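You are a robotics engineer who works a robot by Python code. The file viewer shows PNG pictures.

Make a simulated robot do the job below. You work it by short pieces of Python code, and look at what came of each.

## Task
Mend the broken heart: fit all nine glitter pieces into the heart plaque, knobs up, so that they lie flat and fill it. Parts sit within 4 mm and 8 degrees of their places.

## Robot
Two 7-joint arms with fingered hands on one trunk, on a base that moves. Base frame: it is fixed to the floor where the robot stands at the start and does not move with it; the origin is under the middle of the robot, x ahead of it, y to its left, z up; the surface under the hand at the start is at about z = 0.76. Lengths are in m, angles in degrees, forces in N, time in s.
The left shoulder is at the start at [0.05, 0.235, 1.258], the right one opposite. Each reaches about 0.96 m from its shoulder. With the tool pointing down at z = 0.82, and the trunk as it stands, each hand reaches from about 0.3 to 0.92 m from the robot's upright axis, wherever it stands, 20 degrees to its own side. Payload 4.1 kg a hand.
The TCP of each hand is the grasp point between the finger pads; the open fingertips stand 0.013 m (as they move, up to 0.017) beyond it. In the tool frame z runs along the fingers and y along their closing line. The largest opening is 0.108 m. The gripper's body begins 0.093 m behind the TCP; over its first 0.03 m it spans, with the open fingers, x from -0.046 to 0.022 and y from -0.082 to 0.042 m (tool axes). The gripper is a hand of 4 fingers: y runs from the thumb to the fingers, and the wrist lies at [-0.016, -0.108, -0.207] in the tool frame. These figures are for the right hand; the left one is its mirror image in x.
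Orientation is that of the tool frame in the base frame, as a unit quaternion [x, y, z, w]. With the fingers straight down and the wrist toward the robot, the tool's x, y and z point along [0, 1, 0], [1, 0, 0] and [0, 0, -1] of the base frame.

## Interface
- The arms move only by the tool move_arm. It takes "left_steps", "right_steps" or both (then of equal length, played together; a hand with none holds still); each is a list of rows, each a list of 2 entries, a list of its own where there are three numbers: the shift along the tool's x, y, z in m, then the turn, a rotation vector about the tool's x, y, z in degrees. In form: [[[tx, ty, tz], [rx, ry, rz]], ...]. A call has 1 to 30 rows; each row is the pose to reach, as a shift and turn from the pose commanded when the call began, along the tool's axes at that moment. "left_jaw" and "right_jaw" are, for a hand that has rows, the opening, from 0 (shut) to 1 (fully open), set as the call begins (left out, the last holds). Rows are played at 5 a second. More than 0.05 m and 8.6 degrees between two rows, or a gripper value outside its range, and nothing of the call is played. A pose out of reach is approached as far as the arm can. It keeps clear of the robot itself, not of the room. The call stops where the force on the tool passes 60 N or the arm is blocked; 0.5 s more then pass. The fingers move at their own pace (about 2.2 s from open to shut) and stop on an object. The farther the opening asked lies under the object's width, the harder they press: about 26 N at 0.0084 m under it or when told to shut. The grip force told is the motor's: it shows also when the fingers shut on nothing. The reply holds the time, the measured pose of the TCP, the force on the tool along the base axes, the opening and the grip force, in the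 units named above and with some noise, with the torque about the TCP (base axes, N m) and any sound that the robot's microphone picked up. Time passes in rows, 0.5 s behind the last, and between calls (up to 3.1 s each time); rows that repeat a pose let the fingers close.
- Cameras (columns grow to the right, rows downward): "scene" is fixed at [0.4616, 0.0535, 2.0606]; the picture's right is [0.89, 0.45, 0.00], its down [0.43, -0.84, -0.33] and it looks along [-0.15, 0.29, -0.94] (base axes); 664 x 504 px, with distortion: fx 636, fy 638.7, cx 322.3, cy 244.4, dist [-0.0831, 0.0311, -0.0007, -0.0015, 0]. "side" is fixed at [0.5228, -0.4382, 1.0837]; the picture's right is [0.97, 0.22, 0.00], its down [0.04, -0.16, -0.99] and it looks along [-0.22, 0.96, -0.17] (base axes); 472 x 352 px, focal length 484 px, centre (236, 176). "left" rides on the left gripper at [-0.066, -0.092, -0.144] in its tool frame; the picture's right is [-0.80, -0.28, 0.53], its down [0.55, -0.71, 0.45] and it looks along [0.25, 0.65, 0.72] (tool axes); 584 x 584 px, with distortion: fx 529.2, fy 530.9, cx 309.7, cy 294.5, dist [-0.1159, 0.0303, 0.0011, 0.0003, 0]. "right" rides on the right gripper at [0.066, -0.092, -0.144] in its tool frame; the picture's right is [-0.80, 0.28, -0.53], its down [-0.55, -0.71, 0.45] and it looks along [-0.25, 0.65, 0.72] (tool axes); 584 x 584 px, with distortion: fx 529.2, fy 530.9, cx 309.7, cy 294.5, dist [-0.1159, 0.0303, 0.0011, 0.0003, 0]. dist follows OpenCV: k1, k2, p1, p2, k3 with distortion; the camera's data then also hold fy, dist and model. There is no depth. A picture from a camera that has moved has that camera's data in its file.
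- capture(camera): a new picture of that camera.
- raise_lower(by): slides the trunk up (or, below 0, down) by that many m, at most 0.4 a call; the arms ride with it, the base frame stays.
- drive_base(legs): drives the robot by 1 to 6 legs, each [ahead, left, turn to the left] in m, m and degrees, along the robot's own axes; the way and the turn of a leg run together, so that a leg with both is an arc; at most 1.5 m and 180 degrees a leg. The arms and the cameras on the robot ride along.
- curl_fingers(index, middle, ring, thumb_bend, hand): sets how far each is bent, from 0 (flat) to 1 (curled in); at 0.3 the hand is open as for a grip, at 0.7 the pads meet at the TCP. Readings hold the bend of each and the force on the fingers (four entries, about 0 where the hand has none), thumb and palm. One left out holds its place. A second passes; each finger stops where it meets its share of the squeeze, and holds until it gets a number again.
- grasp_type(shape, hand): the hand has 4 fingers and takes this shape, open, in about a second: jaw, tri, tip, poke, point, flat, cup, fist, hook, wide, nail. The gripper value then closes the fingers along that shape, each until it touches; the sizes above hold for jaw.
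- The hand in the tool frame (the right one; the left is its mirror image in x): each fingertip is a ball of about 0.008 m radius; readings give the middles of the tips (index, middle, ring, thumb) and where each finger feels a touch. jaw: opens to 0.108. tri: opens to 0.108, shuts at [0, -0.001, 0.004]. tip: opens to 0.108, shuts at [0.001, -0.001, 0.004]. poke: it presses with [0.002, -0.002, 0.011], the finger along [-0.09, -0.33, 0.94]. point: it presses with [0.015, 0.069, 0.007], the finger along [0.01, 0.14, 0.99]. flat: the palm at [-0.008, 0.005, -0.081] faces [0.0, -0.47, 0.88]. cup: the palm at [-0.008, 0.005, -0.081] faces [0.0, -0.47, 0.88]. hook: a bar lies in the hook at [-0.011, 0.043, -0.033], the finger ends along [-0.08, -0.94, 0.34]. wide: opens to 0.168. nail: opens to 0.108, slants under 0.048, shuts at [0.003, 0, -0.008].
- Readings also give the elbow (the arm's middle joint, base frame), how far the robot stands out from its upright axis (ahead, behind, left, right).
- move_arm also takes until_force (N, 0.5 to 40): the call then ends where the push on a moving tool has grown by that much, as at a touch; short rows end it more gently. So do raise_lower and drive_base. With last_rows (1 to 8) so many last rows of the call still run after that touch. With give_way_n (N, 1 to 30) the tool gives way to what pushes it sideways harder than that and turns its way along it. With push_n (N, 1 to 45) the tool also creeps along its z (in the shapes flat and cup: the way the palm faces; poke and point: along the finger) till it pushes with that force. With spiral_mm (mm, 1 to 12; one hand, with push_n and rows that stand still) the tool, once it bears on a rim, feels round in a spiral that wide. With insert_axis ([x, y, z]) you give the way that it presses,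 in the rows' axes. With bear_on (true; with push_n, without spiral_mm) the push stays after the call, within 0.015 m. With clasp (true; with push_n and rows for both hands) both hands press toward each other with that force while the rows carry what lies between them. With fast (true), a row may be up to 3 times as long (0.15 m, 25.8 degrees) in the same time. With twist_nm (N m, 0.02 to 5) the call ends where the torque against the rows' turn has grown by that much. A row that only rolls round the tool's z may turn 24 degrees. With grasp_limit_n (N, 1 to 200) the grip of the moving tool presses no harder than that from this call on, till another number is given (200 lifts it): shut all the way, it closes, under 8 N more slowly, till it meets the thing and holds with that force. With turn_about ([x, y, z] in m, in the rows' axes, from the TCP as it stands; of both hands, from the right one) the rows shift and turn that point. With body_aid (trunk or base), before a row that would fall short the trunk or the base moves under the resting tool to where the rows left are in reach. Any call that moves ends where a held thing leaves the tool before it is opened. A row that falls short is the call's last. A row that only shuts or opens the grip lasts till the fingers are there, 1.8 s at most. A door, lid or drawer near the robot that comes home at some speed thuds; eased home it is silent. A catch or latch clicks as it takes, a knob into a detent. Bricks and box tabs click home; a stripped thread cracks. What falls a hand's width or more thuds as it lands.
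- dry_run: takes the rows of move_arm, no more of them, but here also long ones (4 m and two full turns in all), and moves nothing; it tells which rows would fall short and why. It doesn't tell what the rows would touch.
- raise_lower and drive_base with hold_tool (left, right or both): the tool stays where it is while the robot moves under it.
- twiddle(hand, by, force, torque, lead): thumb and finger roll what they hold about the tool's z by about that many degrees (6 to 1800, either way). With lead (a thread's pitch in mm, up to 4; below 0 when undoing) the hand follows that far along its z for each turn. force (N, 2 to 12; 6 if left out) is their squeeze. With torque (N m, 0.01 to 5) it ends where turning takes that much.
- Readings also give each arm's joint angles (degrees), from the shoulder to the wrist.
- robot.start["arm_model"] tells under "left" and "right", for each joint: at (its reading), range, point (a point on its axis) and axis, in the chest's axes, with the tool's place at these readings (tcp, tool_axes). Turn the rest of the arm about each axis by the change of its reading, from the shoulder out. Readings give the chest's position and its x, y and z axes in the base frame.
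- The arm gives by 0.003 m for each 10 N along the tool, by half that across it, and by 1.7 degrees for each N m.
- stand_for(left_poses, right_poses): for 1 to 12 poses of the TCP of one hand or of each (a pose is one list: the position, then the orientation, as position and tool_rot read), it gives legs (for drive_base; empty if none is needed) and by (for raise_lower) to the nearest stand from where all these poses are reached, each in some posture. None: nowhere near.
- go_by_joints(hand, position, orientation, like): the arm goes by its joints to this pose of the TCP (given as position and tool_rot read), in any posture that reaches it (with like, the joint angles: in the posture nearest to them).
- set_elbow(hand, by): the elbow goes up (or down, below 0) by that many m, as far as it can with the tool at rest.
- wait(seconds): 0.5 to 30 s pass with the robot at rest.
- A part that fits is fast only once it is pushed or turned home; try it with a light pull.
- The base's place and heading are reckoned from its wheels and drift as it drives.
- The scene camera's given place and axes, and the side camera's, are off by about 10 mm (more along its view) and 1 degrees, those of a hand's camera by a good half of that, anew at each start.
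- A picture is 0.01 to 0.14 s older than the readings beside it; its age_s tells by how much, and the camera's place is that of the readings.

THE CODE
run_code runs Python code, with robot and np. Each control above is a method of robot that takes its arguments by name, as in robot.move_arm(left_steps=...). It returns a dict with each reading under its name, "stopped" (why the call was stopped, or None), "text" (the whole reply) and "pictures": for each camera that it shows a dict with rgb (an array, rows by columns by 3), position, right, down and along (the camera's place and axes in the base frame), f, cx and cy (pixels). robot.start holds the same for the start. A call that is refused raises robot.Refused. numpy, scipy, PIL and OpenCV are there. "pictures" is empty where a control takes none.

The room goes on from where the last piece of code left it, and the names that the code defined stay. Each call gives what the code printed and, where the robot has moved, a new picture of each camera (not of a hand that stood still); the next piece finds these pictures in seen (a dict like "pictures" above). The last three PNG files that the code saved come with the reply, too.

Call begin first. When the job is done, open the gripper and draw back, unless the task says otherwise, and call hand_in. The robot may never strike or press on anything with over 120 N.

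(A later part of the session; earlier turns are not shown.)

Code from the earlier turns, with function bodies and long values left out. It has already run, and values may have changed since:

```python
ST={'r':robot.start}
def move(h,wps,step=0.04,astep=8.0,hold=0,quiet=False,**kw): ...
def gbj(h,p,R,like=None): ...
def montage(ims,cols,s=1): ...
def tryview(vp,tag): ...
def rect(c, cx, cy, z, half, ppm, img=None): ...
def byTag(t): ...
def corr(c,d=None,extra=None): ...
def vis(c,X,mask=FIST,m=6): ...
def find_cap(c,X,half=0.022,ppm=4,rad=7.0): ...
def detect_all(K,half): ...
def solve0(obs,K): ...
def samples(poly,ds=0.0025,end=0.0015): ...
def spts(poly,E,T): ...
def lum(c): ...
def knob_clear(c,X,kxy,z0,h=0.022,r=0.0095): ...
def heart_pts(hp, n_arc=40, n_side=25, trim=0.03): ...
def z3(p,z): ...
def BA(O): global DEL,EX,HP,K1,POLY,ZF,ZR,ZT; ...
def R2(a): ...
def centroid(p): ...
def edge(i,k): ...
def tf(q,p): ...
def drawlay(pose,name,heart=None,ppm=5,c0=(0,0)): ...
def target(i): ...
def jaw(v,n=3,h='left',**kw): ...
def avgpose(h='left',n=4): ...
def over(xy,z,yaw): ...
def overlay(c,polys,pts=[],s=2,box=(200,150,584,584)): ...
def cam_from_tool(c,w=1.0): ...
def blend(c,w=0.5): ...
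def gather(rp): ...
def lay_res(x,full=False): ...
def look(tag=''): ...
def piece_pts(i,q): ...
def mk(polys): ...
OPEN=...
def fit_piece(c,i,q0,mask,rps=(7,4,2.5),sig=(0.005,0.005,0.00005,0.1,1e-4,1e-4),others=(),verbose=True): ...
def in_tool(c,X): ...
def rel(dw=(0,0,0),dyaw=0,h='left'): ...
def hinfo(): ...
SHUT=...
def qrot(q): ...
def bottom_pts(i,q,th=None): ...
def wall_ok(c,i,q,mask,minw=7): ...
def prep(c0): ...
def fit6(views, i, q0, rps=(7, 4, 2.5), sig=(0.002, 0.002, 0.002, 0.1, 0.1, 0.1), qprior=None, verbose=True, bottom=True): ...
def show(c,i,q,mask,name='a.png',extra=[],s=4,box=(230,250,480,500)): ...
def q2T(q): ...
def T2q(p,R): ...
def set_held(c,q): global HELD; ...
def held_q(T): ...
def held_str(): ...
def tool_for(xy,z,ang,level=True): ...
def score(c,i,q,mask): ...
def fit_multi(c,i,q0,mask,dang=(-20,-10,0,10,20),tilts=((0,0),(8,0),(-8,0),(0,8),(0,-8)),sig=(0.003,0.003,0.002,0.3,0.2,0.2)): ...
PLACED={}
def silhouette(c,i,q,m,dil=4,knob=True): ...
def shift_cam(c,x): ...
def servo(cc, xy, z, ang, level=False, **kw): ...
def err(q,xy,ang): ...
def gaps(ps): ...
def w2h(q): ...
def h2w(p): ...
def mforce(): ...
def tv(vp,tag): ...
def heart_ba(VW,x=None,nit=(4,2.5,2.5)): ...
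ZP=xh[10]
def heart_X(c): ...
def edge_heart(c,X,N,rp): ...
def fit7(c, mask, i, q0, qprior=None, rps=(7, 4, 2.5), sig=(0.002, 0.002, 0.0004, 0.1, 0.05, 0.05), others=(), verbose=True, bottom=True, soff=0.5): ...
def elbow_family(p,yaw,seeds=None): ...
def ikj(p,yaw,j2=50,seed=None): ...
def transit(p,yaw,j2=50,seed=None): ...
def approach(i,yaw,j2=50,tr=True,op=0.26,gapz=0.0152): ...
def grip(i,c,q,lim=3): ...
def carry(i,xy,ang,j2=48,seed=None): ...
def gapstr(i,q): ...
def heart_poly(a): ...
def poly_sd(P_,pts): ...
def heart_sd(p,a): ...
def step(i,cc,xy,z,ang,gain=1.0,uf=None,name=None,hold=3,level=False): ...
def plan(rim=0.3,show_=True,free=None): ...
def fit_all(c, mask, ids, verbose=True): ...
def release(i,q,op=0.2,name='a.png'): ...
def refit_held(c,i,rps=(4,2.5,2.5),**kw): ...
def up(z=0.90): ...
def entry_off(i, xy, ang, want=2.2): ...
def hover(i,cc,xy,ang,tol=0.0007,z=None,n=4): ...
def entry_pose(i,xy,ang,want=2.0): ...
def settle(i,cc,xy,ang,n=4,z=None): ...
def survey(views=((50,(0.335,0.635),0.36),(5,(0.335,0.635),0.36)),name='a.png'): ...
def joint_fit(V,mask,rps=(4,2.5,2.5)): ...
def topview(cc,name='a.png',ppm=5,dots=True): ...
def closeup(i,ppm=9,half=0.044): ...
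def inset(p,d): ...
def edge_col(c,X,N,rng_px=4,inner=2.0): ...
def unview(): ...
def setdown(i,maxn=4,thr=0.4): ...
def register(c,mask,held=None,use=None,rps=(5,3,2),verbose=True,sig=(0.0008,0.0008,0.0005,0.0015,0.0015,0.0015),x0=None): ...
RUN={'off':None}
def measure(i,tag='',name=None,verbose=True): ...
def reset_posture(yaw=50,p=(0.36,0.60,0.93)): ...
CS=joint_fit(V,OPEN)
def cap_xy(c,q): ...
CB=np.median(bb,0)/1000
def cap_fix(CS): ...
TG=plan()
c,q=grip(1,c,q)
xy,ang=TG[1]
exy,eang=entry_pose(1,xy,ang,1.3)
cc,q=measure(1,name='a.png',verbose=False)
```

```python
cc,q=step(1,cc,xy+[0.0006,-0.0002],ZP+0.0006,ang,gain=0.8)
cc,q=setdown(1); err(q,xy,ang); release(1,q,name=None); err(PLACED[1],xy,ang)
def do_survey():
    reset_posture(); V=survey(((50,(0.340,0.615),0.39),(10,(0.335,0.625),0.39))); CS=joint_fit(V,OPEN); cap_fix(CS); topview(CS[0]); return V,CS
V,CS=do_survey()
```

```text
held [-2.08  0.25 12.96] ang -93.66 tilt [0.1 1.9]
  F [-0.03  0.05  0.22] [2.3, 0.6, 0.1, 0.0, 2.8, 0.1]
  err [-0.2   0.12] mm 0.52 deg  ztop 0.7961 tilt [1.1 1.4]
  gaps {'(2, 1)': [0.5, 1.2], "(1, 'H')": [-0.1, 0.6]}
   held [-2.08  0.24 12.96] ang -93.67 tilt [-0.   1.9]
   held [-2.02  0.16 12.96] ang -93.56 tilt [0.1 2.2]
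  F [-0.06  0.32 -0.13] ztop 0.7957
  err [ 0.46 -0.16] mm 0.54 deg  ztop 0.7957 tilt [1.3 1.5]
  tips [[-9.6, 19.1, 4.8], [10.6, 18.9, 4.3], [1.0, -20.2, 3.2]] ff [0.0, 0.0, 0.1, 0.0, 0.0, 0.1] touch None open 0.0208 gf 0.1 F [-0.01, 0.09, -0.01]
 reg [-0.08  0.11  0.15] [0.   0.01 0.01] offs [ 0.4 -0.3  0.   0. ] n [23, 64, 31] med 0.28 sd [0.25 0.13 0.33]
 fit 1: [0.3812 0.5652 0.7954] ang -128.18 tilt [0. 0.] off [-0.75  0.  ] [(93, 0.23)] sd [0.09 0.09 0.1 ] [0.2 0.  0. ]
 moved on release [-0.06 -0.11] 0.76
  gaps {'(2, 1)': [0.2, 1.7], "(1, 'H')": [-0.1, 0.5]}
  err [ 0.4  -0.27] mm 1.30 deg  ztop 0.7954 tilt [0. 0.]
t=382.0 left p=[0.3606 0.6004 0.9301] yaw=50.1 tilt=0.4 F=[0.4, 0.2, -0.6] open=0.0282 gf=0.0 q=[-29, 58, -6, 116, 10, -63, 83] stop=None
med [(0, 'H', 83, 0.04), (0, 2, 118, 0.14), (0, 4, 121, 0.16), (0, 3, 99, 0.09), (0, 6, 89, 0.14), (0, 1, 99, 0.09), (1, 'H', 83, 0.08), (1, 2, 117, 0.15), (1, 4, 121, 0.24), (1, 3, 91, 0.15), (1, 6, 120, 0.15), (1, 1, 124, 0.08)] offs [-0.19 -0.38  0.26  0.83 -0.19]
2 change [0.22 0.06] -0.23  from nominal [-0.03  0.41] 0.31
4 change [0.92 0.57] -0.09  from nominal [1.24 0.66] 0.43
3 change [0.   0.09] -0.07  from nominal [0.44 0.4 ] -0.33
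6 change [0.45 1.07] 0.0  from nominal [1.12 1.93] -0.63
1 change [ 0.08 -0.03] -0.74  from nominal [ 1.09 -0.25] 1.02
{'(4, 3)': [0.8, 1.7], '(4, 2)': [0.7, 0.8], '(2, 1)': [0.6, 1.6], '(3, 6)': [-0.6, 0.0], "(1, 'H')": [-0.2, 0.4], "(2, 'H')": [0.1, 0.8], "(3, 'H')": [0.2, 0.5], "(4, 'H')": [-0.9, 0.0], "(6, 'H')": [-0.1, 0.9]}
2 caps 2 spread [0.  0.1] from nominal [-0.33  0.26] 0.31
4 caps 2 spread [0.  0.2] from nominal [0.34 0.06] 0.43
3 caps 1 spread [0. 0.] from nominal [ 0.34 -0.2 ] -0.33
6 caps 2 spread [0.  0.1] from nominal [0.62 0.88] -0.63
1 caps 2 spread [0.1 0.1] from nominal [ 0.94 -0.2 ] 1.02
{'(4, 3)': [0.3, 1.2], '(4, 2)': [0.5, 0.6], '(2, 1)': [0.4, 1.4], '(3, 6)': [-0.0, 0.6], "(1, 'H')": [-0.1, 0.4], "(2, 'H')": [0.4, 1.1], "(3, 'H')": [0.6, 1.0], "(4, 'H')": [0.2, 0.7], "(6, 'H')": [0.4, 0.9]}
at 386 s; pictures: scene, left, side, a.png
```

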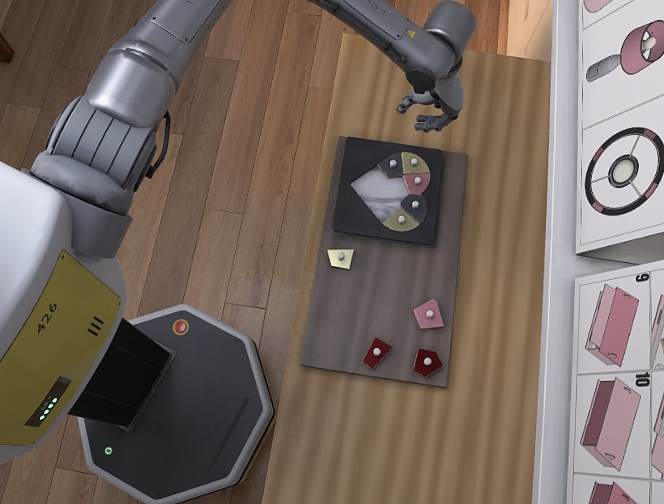

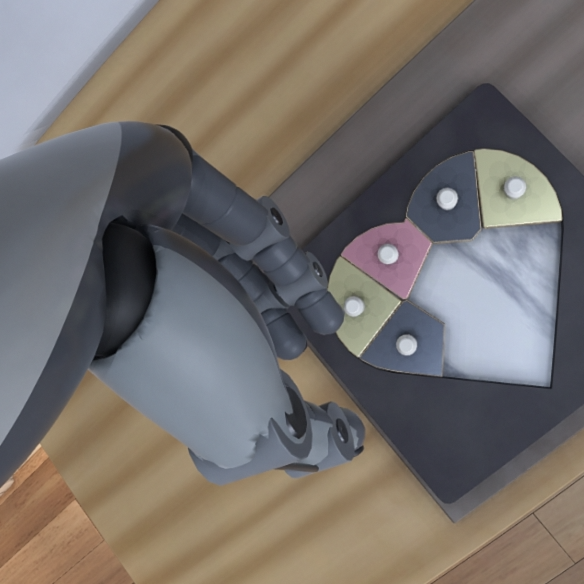

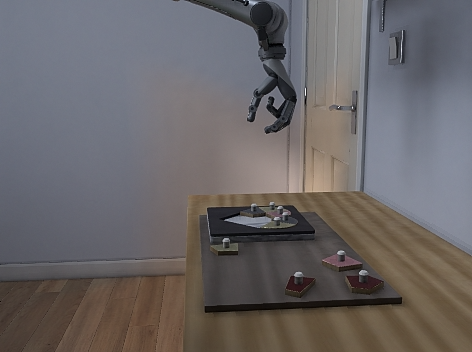

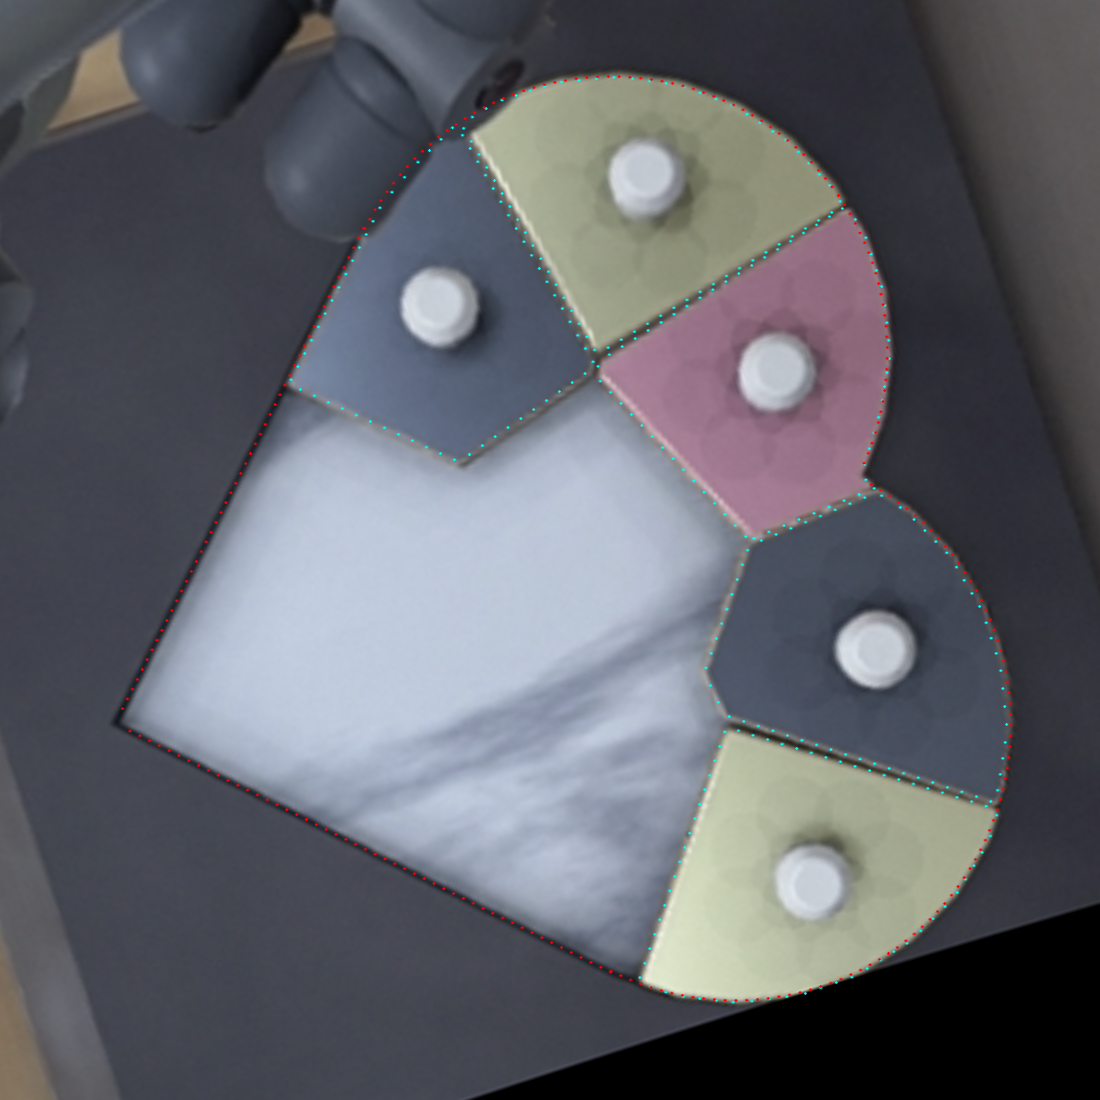

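```python
PLACED[3][:2]=target(3)[0]+[0.00044,0.0003]
TG=plan()
for i in TG: print(i,TG[i][0].round(4),((TG[i][0]-target(i)[0])*1000).round(2),round(np.degrees(TG[i][1])-target(i)[1],2))
print(ikj((0.52,0.409,0.8),95,45).round(),ikj((0.52,0.409,0.9),95,45).round())
unview(); c,q=approach(5,95,45); c,q=grip(5,c,q); show(c,5,q,SHUT);
```

```text
{'(4, 8)': [1.6, 2.1], '(4, 3)': [0.7, 1.6], '(4, 2)': [0.5, 0.6], '(8, 2)': [0.9, 1.1], '(2, 5)': [0.6, 0.7], '(8, 5)': [1.4, 2.0], '(2, 1)': [0.4, 1.4], '(5, 1)': [0.5, 1.2], '(3, 6)': [0.3, 0.9], '(6, 8)': [1.1, 1.6], '(6, 0)': [2.5, 2.7], '(0, 8)': [1.1, 1.2], '(5, 7)': [0.6, 0.7], '(0, 7)': [1.4, 1.5], "(0, 'H')": [0.1, 0.2], "(1, 'H')": [-0.1, 0.4], "(2, 'H')": [0.4, 1.1], "(3, 'H')": [0.2, 0.6], "(4, 'H')": [0.2, 0.7], "(5, 'H')": [0.2, 0.3], "(6, 'H')": [0.4, 0.9], "(7, 'H')": [0.2, 2.2]}
0 [0.2865 0.632 ] [-0.63 -0.25] -0.27
5 [0.3336 0.5793] [ 0.84 -0.97] 0.26
7 [0.2805 0.5947] [ 1.15 -1.1 ] -0.1
8 [0.3374 0.6302] [-0.49 -0.24] -0.25
[ 16.  31. -40.  81.   6. -99. 129.] [  18.   40.  -41.   99.   16. -113.  132.]
t=391.4 left p=[0.5199 0.4067 0.8998] yaw=95.0 tilt=0.2 F=[0.4, -0.7, -0.2] open=0.0283 gf=0.1 q=[19, 41, -41, 100, 16, -114, 133] stop=None
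 fit 5: [0.521  0.4085 0.7807] ang 0.15 tilt [-0. -0.] off [-0.62  0.2 ] [(97, 0.3), (31, 0.13)] sd [0.07 0.08 0.1 ] [0.1 0.  0. ]
  knob in tool [-1.67  0.65 40.79]
  knob in tool [-0.48  2.65 20.84]
  knob in tool [ 0.29  0.22 16.43]
  knob in tool [-0.22  0.04 14.77]
  knob in tool [-0.04  1.36 15.72]
t=397.0 left p=[0.52   0.4062 0.7961] yaw=95.0 tilt=0.2 F=[0.0, 0.3, -0.2] open=0.0276 gf=0.1 q=[18, 35, -47, 83, 13, -99, 135] stop=None
  tips [[-8.6, 21.7, 5.0], [9.7, 23.0, 3.9], [0.6, -23.2, 2.8]] ff [0.0, 0.0, 0.0, 0.1, 0.0, 0.1] touch None open 0.0276 gf 0.1 F [0.05, 0.32, -0.16]
  tips [[-8.9, 9.4, 3.3], [9.1, 10.3, 4.2], [-0.8, -10.4, 2.7]] ff [4.2, 3.8, 0.0, 0.0, 6.3, 0.0] touch [[-0.0051, 0.0062, 0.0025], [0.0057, 0.0057, 0.0031], None, [0.0002, -0.0064, 0.0022]] open 0.006 gf 7.7 F [0.07, 0.06, -0.08]
  tips [[-10.2, 8.4, 3.9], [9.2, 10.2, 4.6], [0.1, -11.9, 2.3]] ff [1.7, 1.9, 0.1, 0.0, 2.7, 0.0] touch [[-0.0051, 0.0066, 0.0023], [0.0053, 0.0074, 0.0028], None, [-0.0003, -0.0069, 0.0022]] open 0.0062 gf 3.1 F [0.1, -0.13, 0.07]
 fit 5: [0.5201 0.4091 0.7834] ang -1.41 tilt [ 0.3 -1.7] off [-0.64  0.49] [(73, 0.14), (32, 0.1)] sd [0.25 0.27 0.29] [0.3 0.9 0.8]
   held [-0.67  1.66 12.95] ang -96.42 tilt [-1.9 -0.1]
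  tips [[-10.2, 8.4, 3.9], [9.2, 10.2, 4.6], [-1.3, -12.3, 3.8]] ff [0.9, 2.2, 0.0, 0.0, 2.7, 0.0] touch [[-0.0054, 0.006, 0.0022], [0.005, 0.0065, 0.0021], None, [-0.0007, -0.0066, 0.0024]] open 0.0055 gf 3.1 F [0.16, 0.0, -0.27]
 fit 5: [0.5194 0.4096 0.795 ] ang -0.76 tilt [-0.7 -0.3] off [-0.79  0.15] [(73, 0.23), (32, 0.05)] sd [0.25 0.28 0.29] [0.3 0.9 0.9]
   held [-0.59  1.54 13.  ] ang -95.66 tilt [-0.4  0.7]
at 403 s; pictures: scene, left, side, a.png
```

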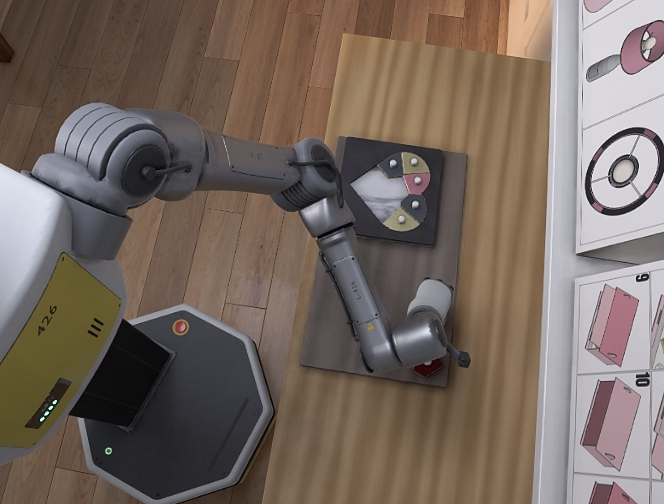

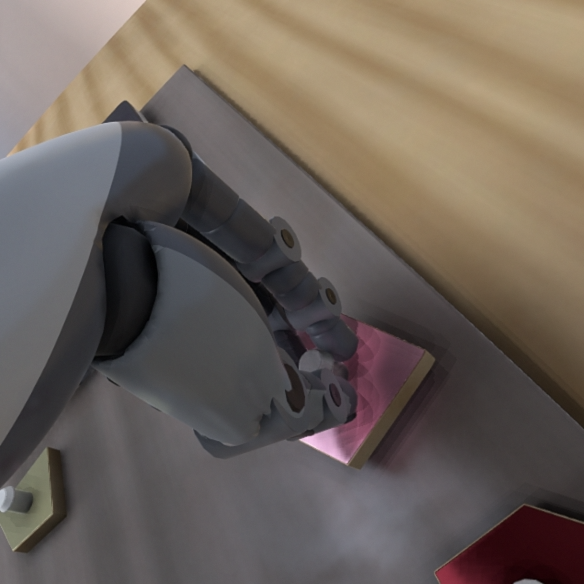

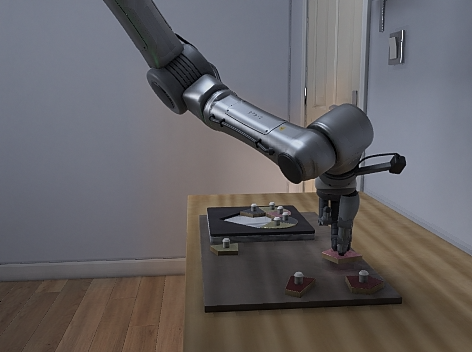

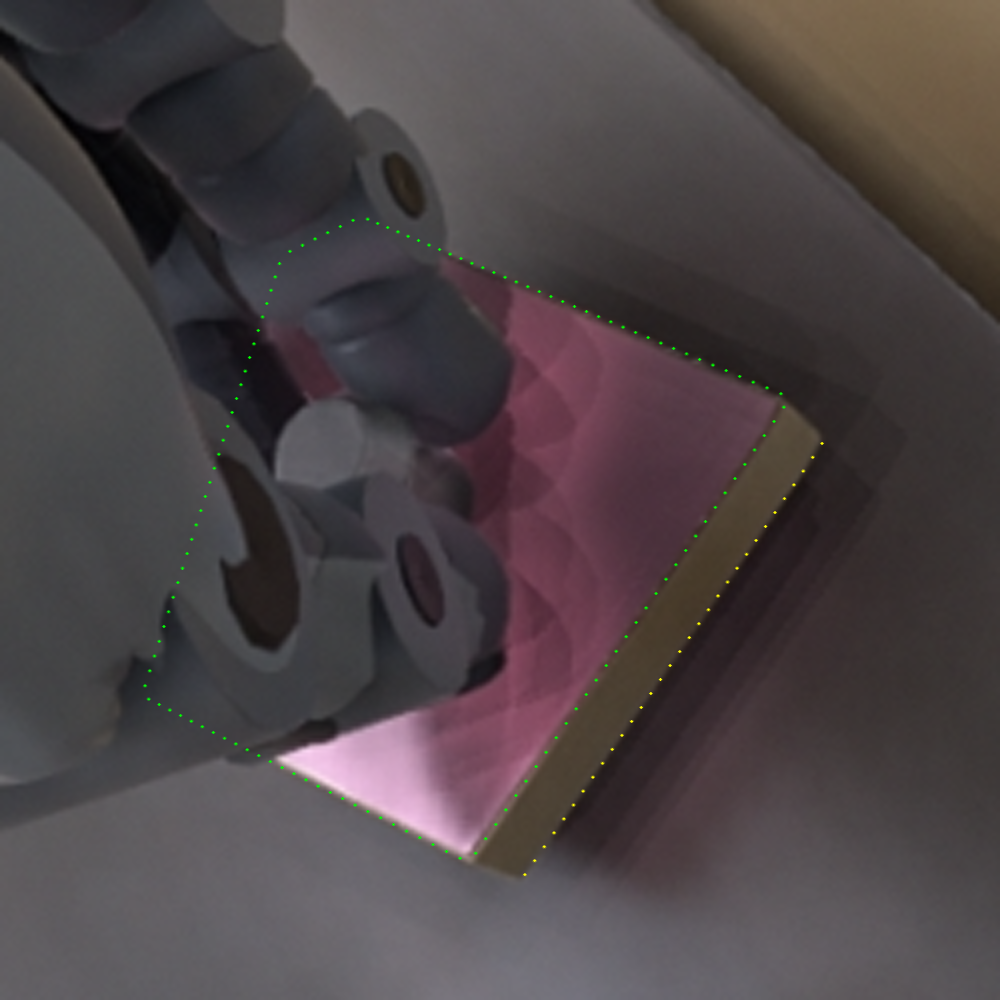

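```python
xy,ang=TG[5]; exy,eang=entry_pose(5,xy,ang,1.5); RUN['off']=None
cc,q=carry(5,exy,eang,52); err(q,exy,eang)
cc,q=hover(5,cc,exy,eang,tol=0.0008)
cc,q=step(5,cc,exy,ZP+0.005,eang,uf=4,gain=0.7)
if not ST['r']['stopped'] and mforce()[2]<1.0:
    cc,q=step(5,cc,exy,ZP+0.0012,eang,uf=4,gain=0.8)
    if not ST['r']['stopped']: cc,q=settle(5,cc,xy,ang,n=4)
cc,q=measure(5,name='a.png')
```

```text
entry [-3.93  4.25] 0.23
  gaps {'(2, 5)': [2.2, 2.4], '(5, 1)': [5.8, 6.3], "(5, 'H')": [2.2, 2.4]}
place yaw 36.1
t=406.6 left p=[0.3279 0.5828 0.8984] yaw=35.8 tilt=0.3 F=[0.2, 0.2, -0.2] open=0.0054 gf=2.5 q=[-35, 67, -16, 114, 1, -45, 90] stop=None
  tips [[-10.2, 8.4, 3.9], [8.9, 10.2, 4.1], [-0.5, -11.7, 2.9]] ff [1.0, 2.2, 0.0, 0.1, 2.4, 0.0] touch [[-0.006, 0.0073, 0.0019], [0.0048, 0.0062, 0.0029], None, [-0.0012, -0.0053, 0.0013]] open 0.0054 gf 2.5 F [0.2, 0.2, -0.2]
 fit 5: [0.3285 0.5844 0.8858] ang -59.22 tilt [-0.7  1.1] off [-0.19  0.41] [(74, 0.14), (32, 0.12)] sd [0.12 0.35 0.29] [0.3 1.1 0.6]
   held [-0.39  1.58 12.9 ] ang -95.06 tilt [-0.2  1.1]
 fit 5: [0.3295 0.585  0.8185] ang -59.81 tilt [0.1 0.4] off [-0.84  0.24] [(74, 0.13), (32, 0.09)] sd [0.12 0.34 0.29] [0.3 1.1 0.6]
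   held [-0.2   1.56 13.01] ang -95.17 tilt [0.2 0.4]
 reg [ 1.07  0.09 -1.35] [-0.03 -0.02  0.02] offs [ 0.3  0.  -0.  -0.5 -0. ] n [65, 61, 45, 95] med 0.3 sd [0.12 0.14 0.22]
  err [0.92 1.55] mm -0.20 deg  ztop 0.8172 tilt [0.1 0.4]
   held [-0.32  1.78 12.93] ang -94.60 tilt [1.1 0.6]
  F [-0.03  0.11 -0.32] [1.0, 2.2, 0.1, 0.0, 2.4, 0.0]
  err [-1.65  0.89] mm 0.39 deg  ztop 0.8073 tilt [0.7 1. ]
  gaps {'(2, 5)': [3.3, 3.5], '(5, 1)': [7.8, 7.9], "(5, 'H')": [2.2, 2.6]}
   held [-0.31  1.78 12.92] ang -94.60 tilt [1.  0.8]
  F [ 0.11  0.13 -0.06] [0.9, 2.2, 0.1, 0.0, 2.4, 0.1]
  err [-1.   -0.11] mm 0.40 deg  ztop 0.8071 tilt [0.5 1.1]
  gaps {'(2, 5)': [3.2, 3.3], '(5, 1)': [6.8, 6.9], "(5, 'H')": [1.6, 1.9]}
   held [-0.32  1.84 12.93] ang -94.50 tilt [1.4 0.6]
  F [-0.09 -0.19 -0.41] [0.9, 2.4, 0.0, 0.1, 2.5, 0.0]
  err [-0.08  0.5 ] mm 0.04 deg  ztop 0.8062 tilt [1.  1.2]
  gaps {'(2, 5)': [2.1, 2.2], '(5, 1)': [6.0, 6.5], "(5, 'H')": [2.6, 2.8]}
   held [-0.18  2.07 12.99] ang -94.31 tilt [ 2.  -0.1]
  F [-0.39 -0.1  -0.25] [1.0, 2.3, 0.0, 0.1, 2.4, 0.0]
  err [0.57 0.02] mm 0.18 deg  ztop 0.8006 tilt [1.8 1. ]
  gaps {'(2, 5)': [1.7, 1.9], '(5, 1)': [5.3, 5.6], "(5, 'H')": [2.5, 2.7]}
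   held [-0.09  2.16 12.98] ang -94.20 tilt [ 2.4 -0.3]
  F [ 0.    0.24 -0.01] [1.1, 2.2, 0.0, 0.0, 2.5, 0.0]
  err [ 0.27 -0.14] mm 0.29 deg  ztop 0.7967 tilt [2.2 1.1]
  gaps {'(2, 5)': [2.0, 2.2], '(5, 1)': [5.6, 5.8], "(5, 'H')": [2.2, 2.5]}
   held [-0.05  2.18 12.99] ang -93.52 tilt [ 2.8 -0.3]
  F [ 0.12 -0.14  0.14] [1.0, 2.2, 0.0, 0.0, 2.6, 0.0]
  err [-1.15  1.78] mm 0.79 deg  ztop 0.7962 tilt [2.6 1.3]
  gaps {'(2, 5)': [0.8, 1.0], '(5, 1)': [2.5, 2.5], "(5, 'H')": [1.2, 1.6]}
   held [-0.02  1.97 13.06] ang -92.42 tilt [ 3.2 -0.2]
  F [ 0.08  1.46 -0.02] [1.1, 3.7, 0.0, 0.1, 2.3, 0.0]
  err [-0.19  0.24] mm 0.82 deg  ztop 0.7965 tilt [2.9 1.7]
  gaps {'(2, 5)': [0.7, 0.9], '(5, 1)': [1.1, 1.1], "(5, 'H')": [0.2, 0.6]}
   held [-0.81  2.   13.04] ang -91.71 tilt [ 3.5 -0.1]
  F [1.61 1.65 0.21] [1.1, 3.7, 0.0, 0.0, 2.1, 0.1]
  err [ 0.18 -0.63] mm 0.83 deg  ztop 0.7963 tilt [3.1 2. ]
  gaps {'(2, 5)': [0.7, 0.9], '(5, 1)': [0.4, 0.5], "(5, 'H')": [-0.4, 0.0]}
  touching
 fit 5: [0.3332 0.5775 0.797 ] ang -58.88 tilt [3.2 2.2] off [-0.92  0.  ] [(73, 0.13)] sd [0.13 0.34 0.29] [0.3 1.  0.6]
   held [-0.79  1.99 13.03] ang -91.57 tilt [3.8 0.1]
 reg [ 0.6   1.2  -0.71] [-0.01  0.    0.02] offs [ 0.4  0.  -0.  -0.2 -0.2] n [41, 48, 7, 61, 72] med 0.37 sd [0.13 0.18 0.23]
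at 420 s; pictures: scene, left, side, a.png
```

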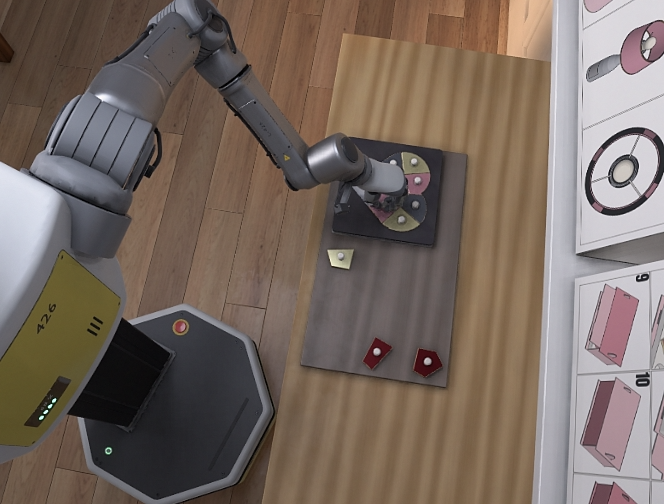

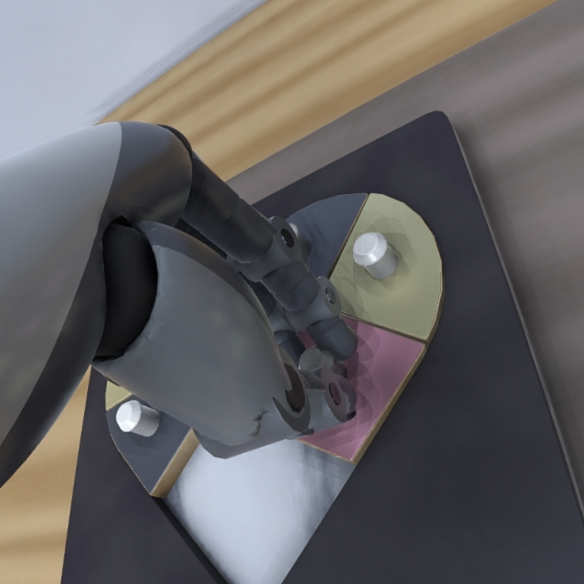

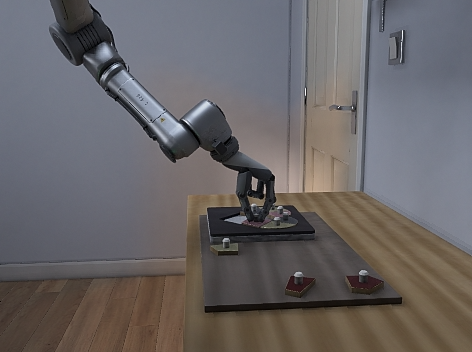

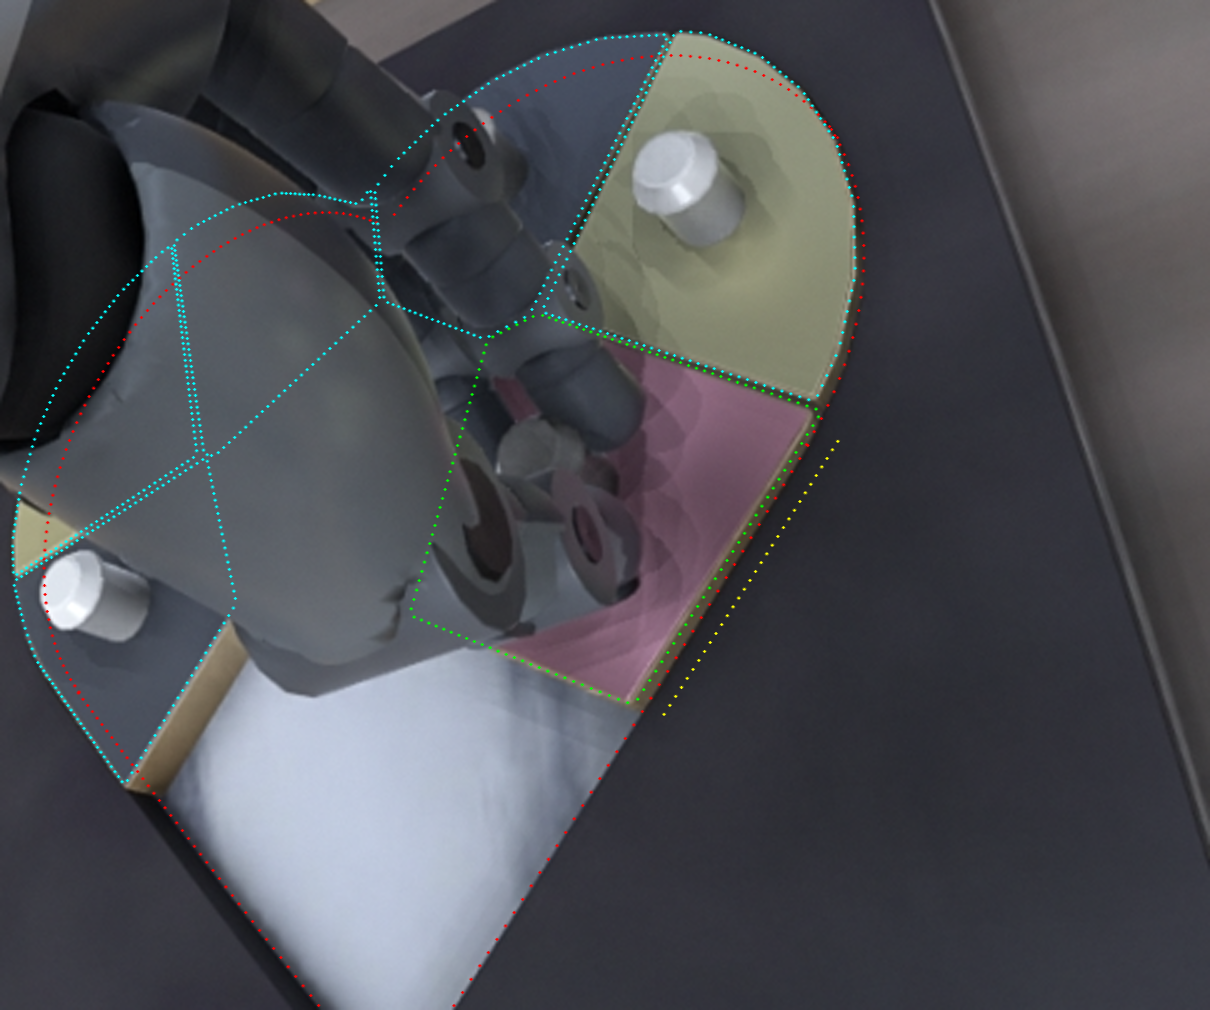

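```python
move('left',[rel([0.0005,0.0005,-0.0003])],hold=4,quiet=True); print(mforce())
cc,q=setdown(5); err(q,xy,ang); release(5,q,name=None); err(PLACED[5],xy,ang)
_P3=PLACED[3].copy()
def do_survey():
    reset_posture(); V=survey(((50,(0.338,0.622),0.39),(10,(0.332,0.63),0.39))); CS=joint_fit(V,OPEN); cap_fix(CS); topview(CS[0]); return V,CS
V,CS=do_survey()
```

```text
[0.52 2.13 0.17]
   held [-0.66  1.92 13.02] ang -91.49 tilt [4.1 0.2]
   held [-0.58  1.95 12.99] ang -91.08 tilt [ 3.9 -0.2]
  F [0.27 1.01 0.51] ztop 0.7952
  err [ 0.42 -0.26] mm 1.36 deg  ztop 0.7952 tilt [3.6 2.1]
  tips [[-10.8, 18.3, 3.6], [8.5, 17.5, 4.3], [0.7, -18.4, 2.7]] ff [0.0, 0.1, 0.0, 0.0, 0.1, 0.1] touch None open 0.022 gf 0.1 F [0.05, 0.3, 0.19]
 reg [ 0.56 -0.18  0.28] [-0.   -0.03  0.1 ] offs [ 0.3 -0.  -0.  -0.6 -0.2] n [38, 73, 39, 124] med 0.38 sd [0.15 0.15 0.23]
 fit 5: [0.3338 0.5788 0.7954] ang -59.21 tilt [ 0. -0.] off [-1.01  0.  ] [(101, 0.12)] sd [0.05 0.08 0.1 ] [0.1 0.  0. ]
 moved on release [-0.19 -0.24] -0.75
  gaps {'(2, 5)': [0.6, 0.8], '(5, 1)': [0.4, 0.5], "(5, 'H')": [-0.2, 0.1]}
  err [ 0.23 -0.5 ] mm 0.61 deg  ztop 0.7954 tilt [ 0. -0.]
t=429.2 left p=[0.359  0.6001 0.9307] yaw=50.0 tilt=0.2 F=[0.8, 0.4, 0.7] open=0.0307 gf=0.1 q=[-29, 62, -10, 116, 9, -61, 89] stop=None
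med [(0, 'H', 59, 0.04), (0, 2, 118, 0.15), (0, 4, 121, 0.25), (0, 3, 103, 0.12), (0, 6, 95, 0.23), (0, 1, 89, 0.08), (0, 5, 132, 0.12), (1, 'H', 59, 0.05), (1, 2, 118, 0.17), (1, 4, 121, 0.25), (1, 3, 97, 0.15), (1, 6, 119, 0.17), (1, 1, 124, 0.07), (1, 5, 132, 0.1)] offs [-0.18 -0.33  0.27  0.85 -0.2  -0.57]
2 change [0.38 0.16] 0.01  from nominal [0.04 0.42] 0.32
4 change [0.93 0.65] 0.11  from nominal [1.27 0.71] 0.54
3 change [0.01 0.18] 0.09  from nominal [0.45 0.48] -0.24
6 change [0.47 1.1 ] -0.0  from nominal [1.09 1.99] -0.63
1 change [ 0.19 -0.04] -0.04  from nominal [ 1.13 -0.24] 0.97
5 change [-0.01  0.06] -0.45  from nominal [ 1.07 -1.41] 0.42
{'(4, 3)': [0.8, 1.7], '(4, 2)': [0.7, 0.8], '(2, 5)': [1.0, 1.1], '(2, 1)': [0.7, 1.6], '(5, 1)': [0.4, 1.0], '(3, 6)': [-0.6, 0.1], "(1, 'H')": [-0.3, 0.4], "(2, 'H')": [0.1, 0.7], "(3, 'H')": [0.1, 0.5], "(4, 'H')": [-0.9, -0.0], "(5, 'H')": [-0.1, 0.0], "(6, 'H')": [-0.2, 0.8]}
2 caps 2 spread [0.1 0.1] from nominal [-0.21  0.27] 0.32
4 caps 2 spread [0.1 0.1] from nominal [0.42 0.16] 0.54
3 caps 1 spread [0. 0.] from nominal [0.45 0.18] -0.24
6 caps 2 spread [0.2 0. ] from nominal [0.59 0.89] -0.63
1 caps 2 spread [0.1 0.1] from nominal [ 0.98 -0.19] 0.97
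5 caps 2 spread [0.1 0.1] from nominal [ 1.02 -1.46] 0.42
{'(4, 3)': [0.5, 1.5], '(4, 2)': [0.6, 0.7], '(2, 5)': [0.8, 0.9], '(2, 1)': [0.4, 1.4], '(5, 1)': [0.3, 0.8], '(3, 6)': [0.2, 0.9], "(1, 'H')": [-0.1, 0.4], "(2, 'H')": [0.4, 1.0], "(3, 'H')": [0.3, 0.7], "(4, 'H')": [-0.0, 0.7], "(5, 'H')": [-0.1, -0.0], "(6, 'H')": [0.4, 0.9]}
at 433 s; pictures: scene, left, side, a.png
```

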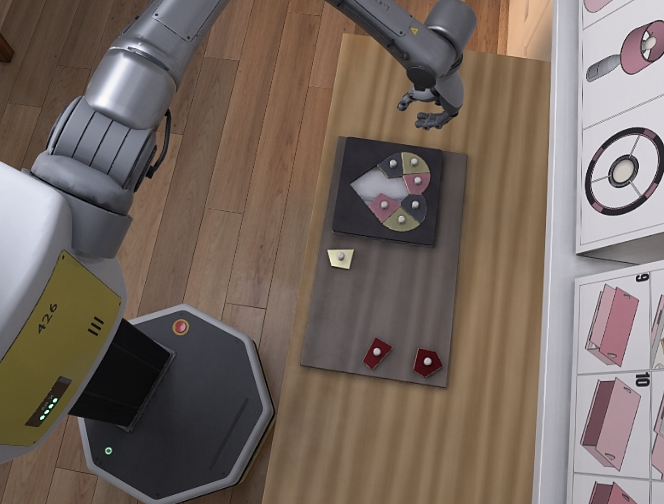

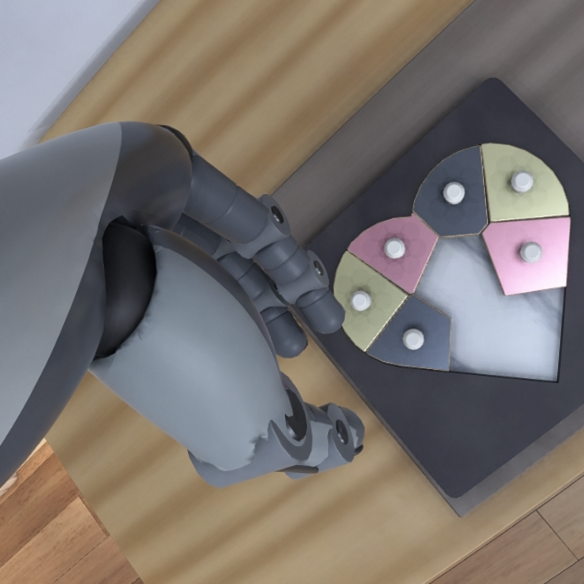

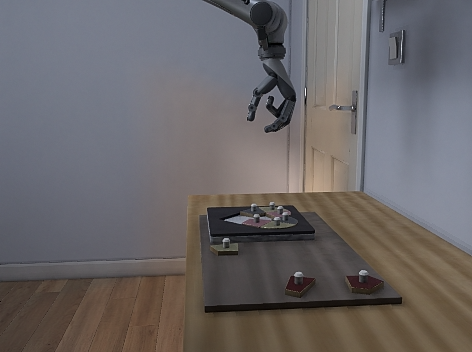

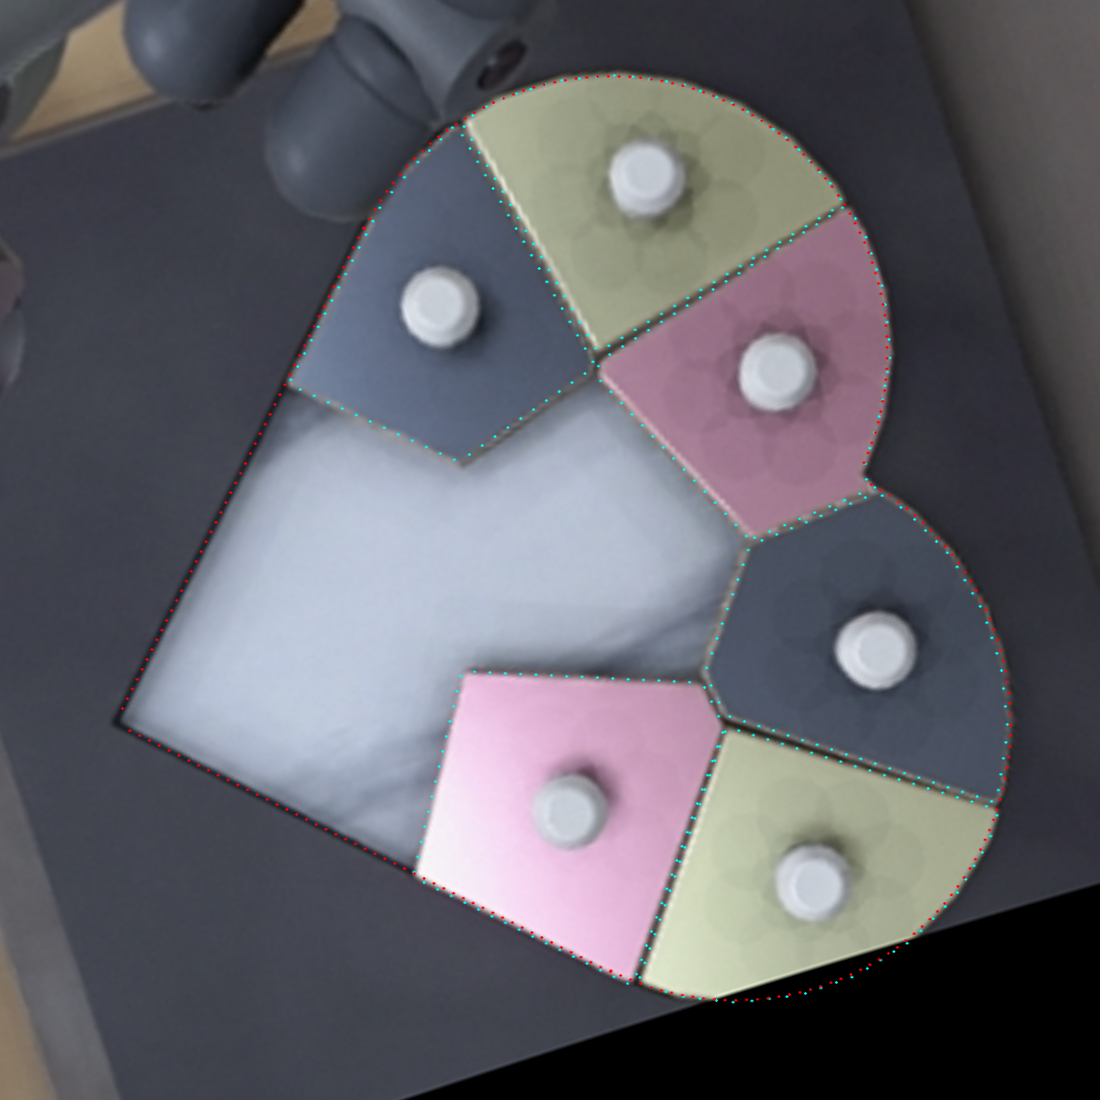

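```python
LAST=(0,)
TG=plan()
for i in TG: print(i,TG[i][0].round(4),((TG[i][0]-target(i)[0])*1000).round(2),round(np.degrees(TG[i][1])-target(i)[1],2))
xy,ang=TG[8]; exy,eang=entry_pose(8,xy,ang,1.5)
unview(); c,q=approach(8,25,40); c,q=grip(8,c,q); show(c,8,q,SHUT);
```

```text
{'(4, 8)': [0.6, 1.0], '(4, 3)': [0.5, 1.5], '(4, 2)': [0.6, 0.7], '(8, 2)': [0.5, 0.7], '(2, 5)': [0.8, 0.9], '(8, 5)': [2.8, 3.3], '(2, 1)': [0.4, 1.4], '(5, 1)': [0.3, 0.8], '(3, 6)': [0.2, 0.9], '(6, 8)': [0.8, 1.5], '(6, 0)': [2.1, 2.3], '(0, 8)': [1.7, 1.7], '(5, 7)': [0.7, 0.9], '(0, 7)': [1.7, 1.8], "(0, 'H')": [0.3, 0.3], "(1, 'H')": [-0.1, 0.4], "(2, 'H')": [0.4, 1.0], "(3, 'H')": [0.3, 0.7], "(4, 'H')": [-0.0, 0.7], "(5, 'H')": [-0.1, -0.0], "(6, 'H')": [0.4, 0.9], "(7, 'H')": [0.2, 2.3]}
0 [0.2868 0.6323] [-0.37  0.05] -0.17
7 [0.2807 0.5947] [ 1.32 -1.1 ] -0.06
8 [0.3382 0.631 ] [0.33 0.57] 0.01
entry [-1.39 -1.24] -0.48
  gaps {'(4, 8)': [2.3, 3.0], '(8, 2)': [1.5, 1.5], '(8, 5)': [1.3, 2.2], '(6, 8)': [1.2, 1.6]}
t=438.1 left p=[0.5544 0.3176 0.8998] yaw=24.7 tilt=0.3 F=[0.6, -1.0, 0.6] open=0.0308 gf=0.1 q=[10, 41, -40, 109, 2, -77, 75] stop=None
 fit 8: [0.5567 0.3177 0.7807] ang -0.05 tilt [ 0. -0.] off [ 0.39 -0.37] [(80, 0.12), (35, 0.11)] sd [0.06 0.07 0.1 ] [0.2 0.  0. ]
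  knob in tool [ 0.06  2.52 40.86]
  knob in tool [-1.01  0.22 21.98]
  knob in tool [-1.39  0.88 15.16]
  knob in tool [ 0.16  1.23 15.63]
t=442.9 left p=[0.5554 0.3168 0.7962] yaw=24.7 tilt=0.3 F=[0.2, 0.0, -0.2] open=0.0302 gf=0.1 q=[9, 35, -44, 91, -5, -62, 78] stop=None
  tips [[-9.5, 22.6, 4.3], [9.5, 20.5, 4.4], [0.9, -23.5, 3.6]] ff [0.0, 0.0, 0.0, 0.0, 0.1, 0.1] touch None open 0.0302 gf 0.1 F [0.11, -0.06, -0.16]
  tips [[-9.2, 10.3, 4.7], [9.8, 7.0, 3.5], [0.5, -13.0, 3.7]] ff [2.4, 2.4, 0.0, 0.0, 4.1, 0.1] touch [[-0.0066, 0.0058, 0.0019], [0.0051, 0.0039, 0.0032], None, [-0.0011, -0.0074, 0.0014]] open 0.0058 gf 5.8 F [-0.07, 0.0, -0.05]
  tips [[-9.8, 10.0, 4.5], [8.9, 7.7, 3.3], [-0.6, -14.5, 2.8]] ff [1.1, 1.7, 0.0, 0.0, 2.2, 0.1] touch [[-0.006, 0.0053, 0.0008], [0.0041, 0.0037, 0.0026], None, [-0.0009, -0.0076, 0.0021]] open 0.0081 gf 2.7 F [0.13, 0.12, -0.25]
 fit 8: [0.5549 0.3153 0.7834] ang -0.44 tilt [-0.6 -0.9] off [ 0.08 -0.09] [(61, 0.09), (36, 0.1)] sd [0.17 0.28 0.29] [0.3 0.9 0.7]
   held [-1.73 -0.22 12.93] ang -25.16 tilt [-0.9 -0.8]
  tips [[-9.3, 9.6, 3.4], [8.9, 7.7, 3.3], [-0.6, -14.5, 2.8]] ff [1.1, 1.8, 0.0, 0.1, 2.0, 0.0] touch [[-0.0061, 0.0071, 0.0026], [0.0039, 0.004, 0.0025], None, [-0.0003, -0.0086, 0.0017]] open 0.006 gf 3.1 F [0.18, 0.32, -0.22]
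 fit 8: [0.5559 0.3154 0.7942] ang 0.68 tilt [-1.1  0.5] off [ 0.08 -0.38] [(67, 0.07), (47, 0.1)] sd [0.14 0.21 0.29] [0.2 0.5 0.6]
   held [-1.73 -0.64 12.93] ang -24.07 tilt [-0.9  0.6]
at 449 s; pictures: scene, left, side, a.png
```

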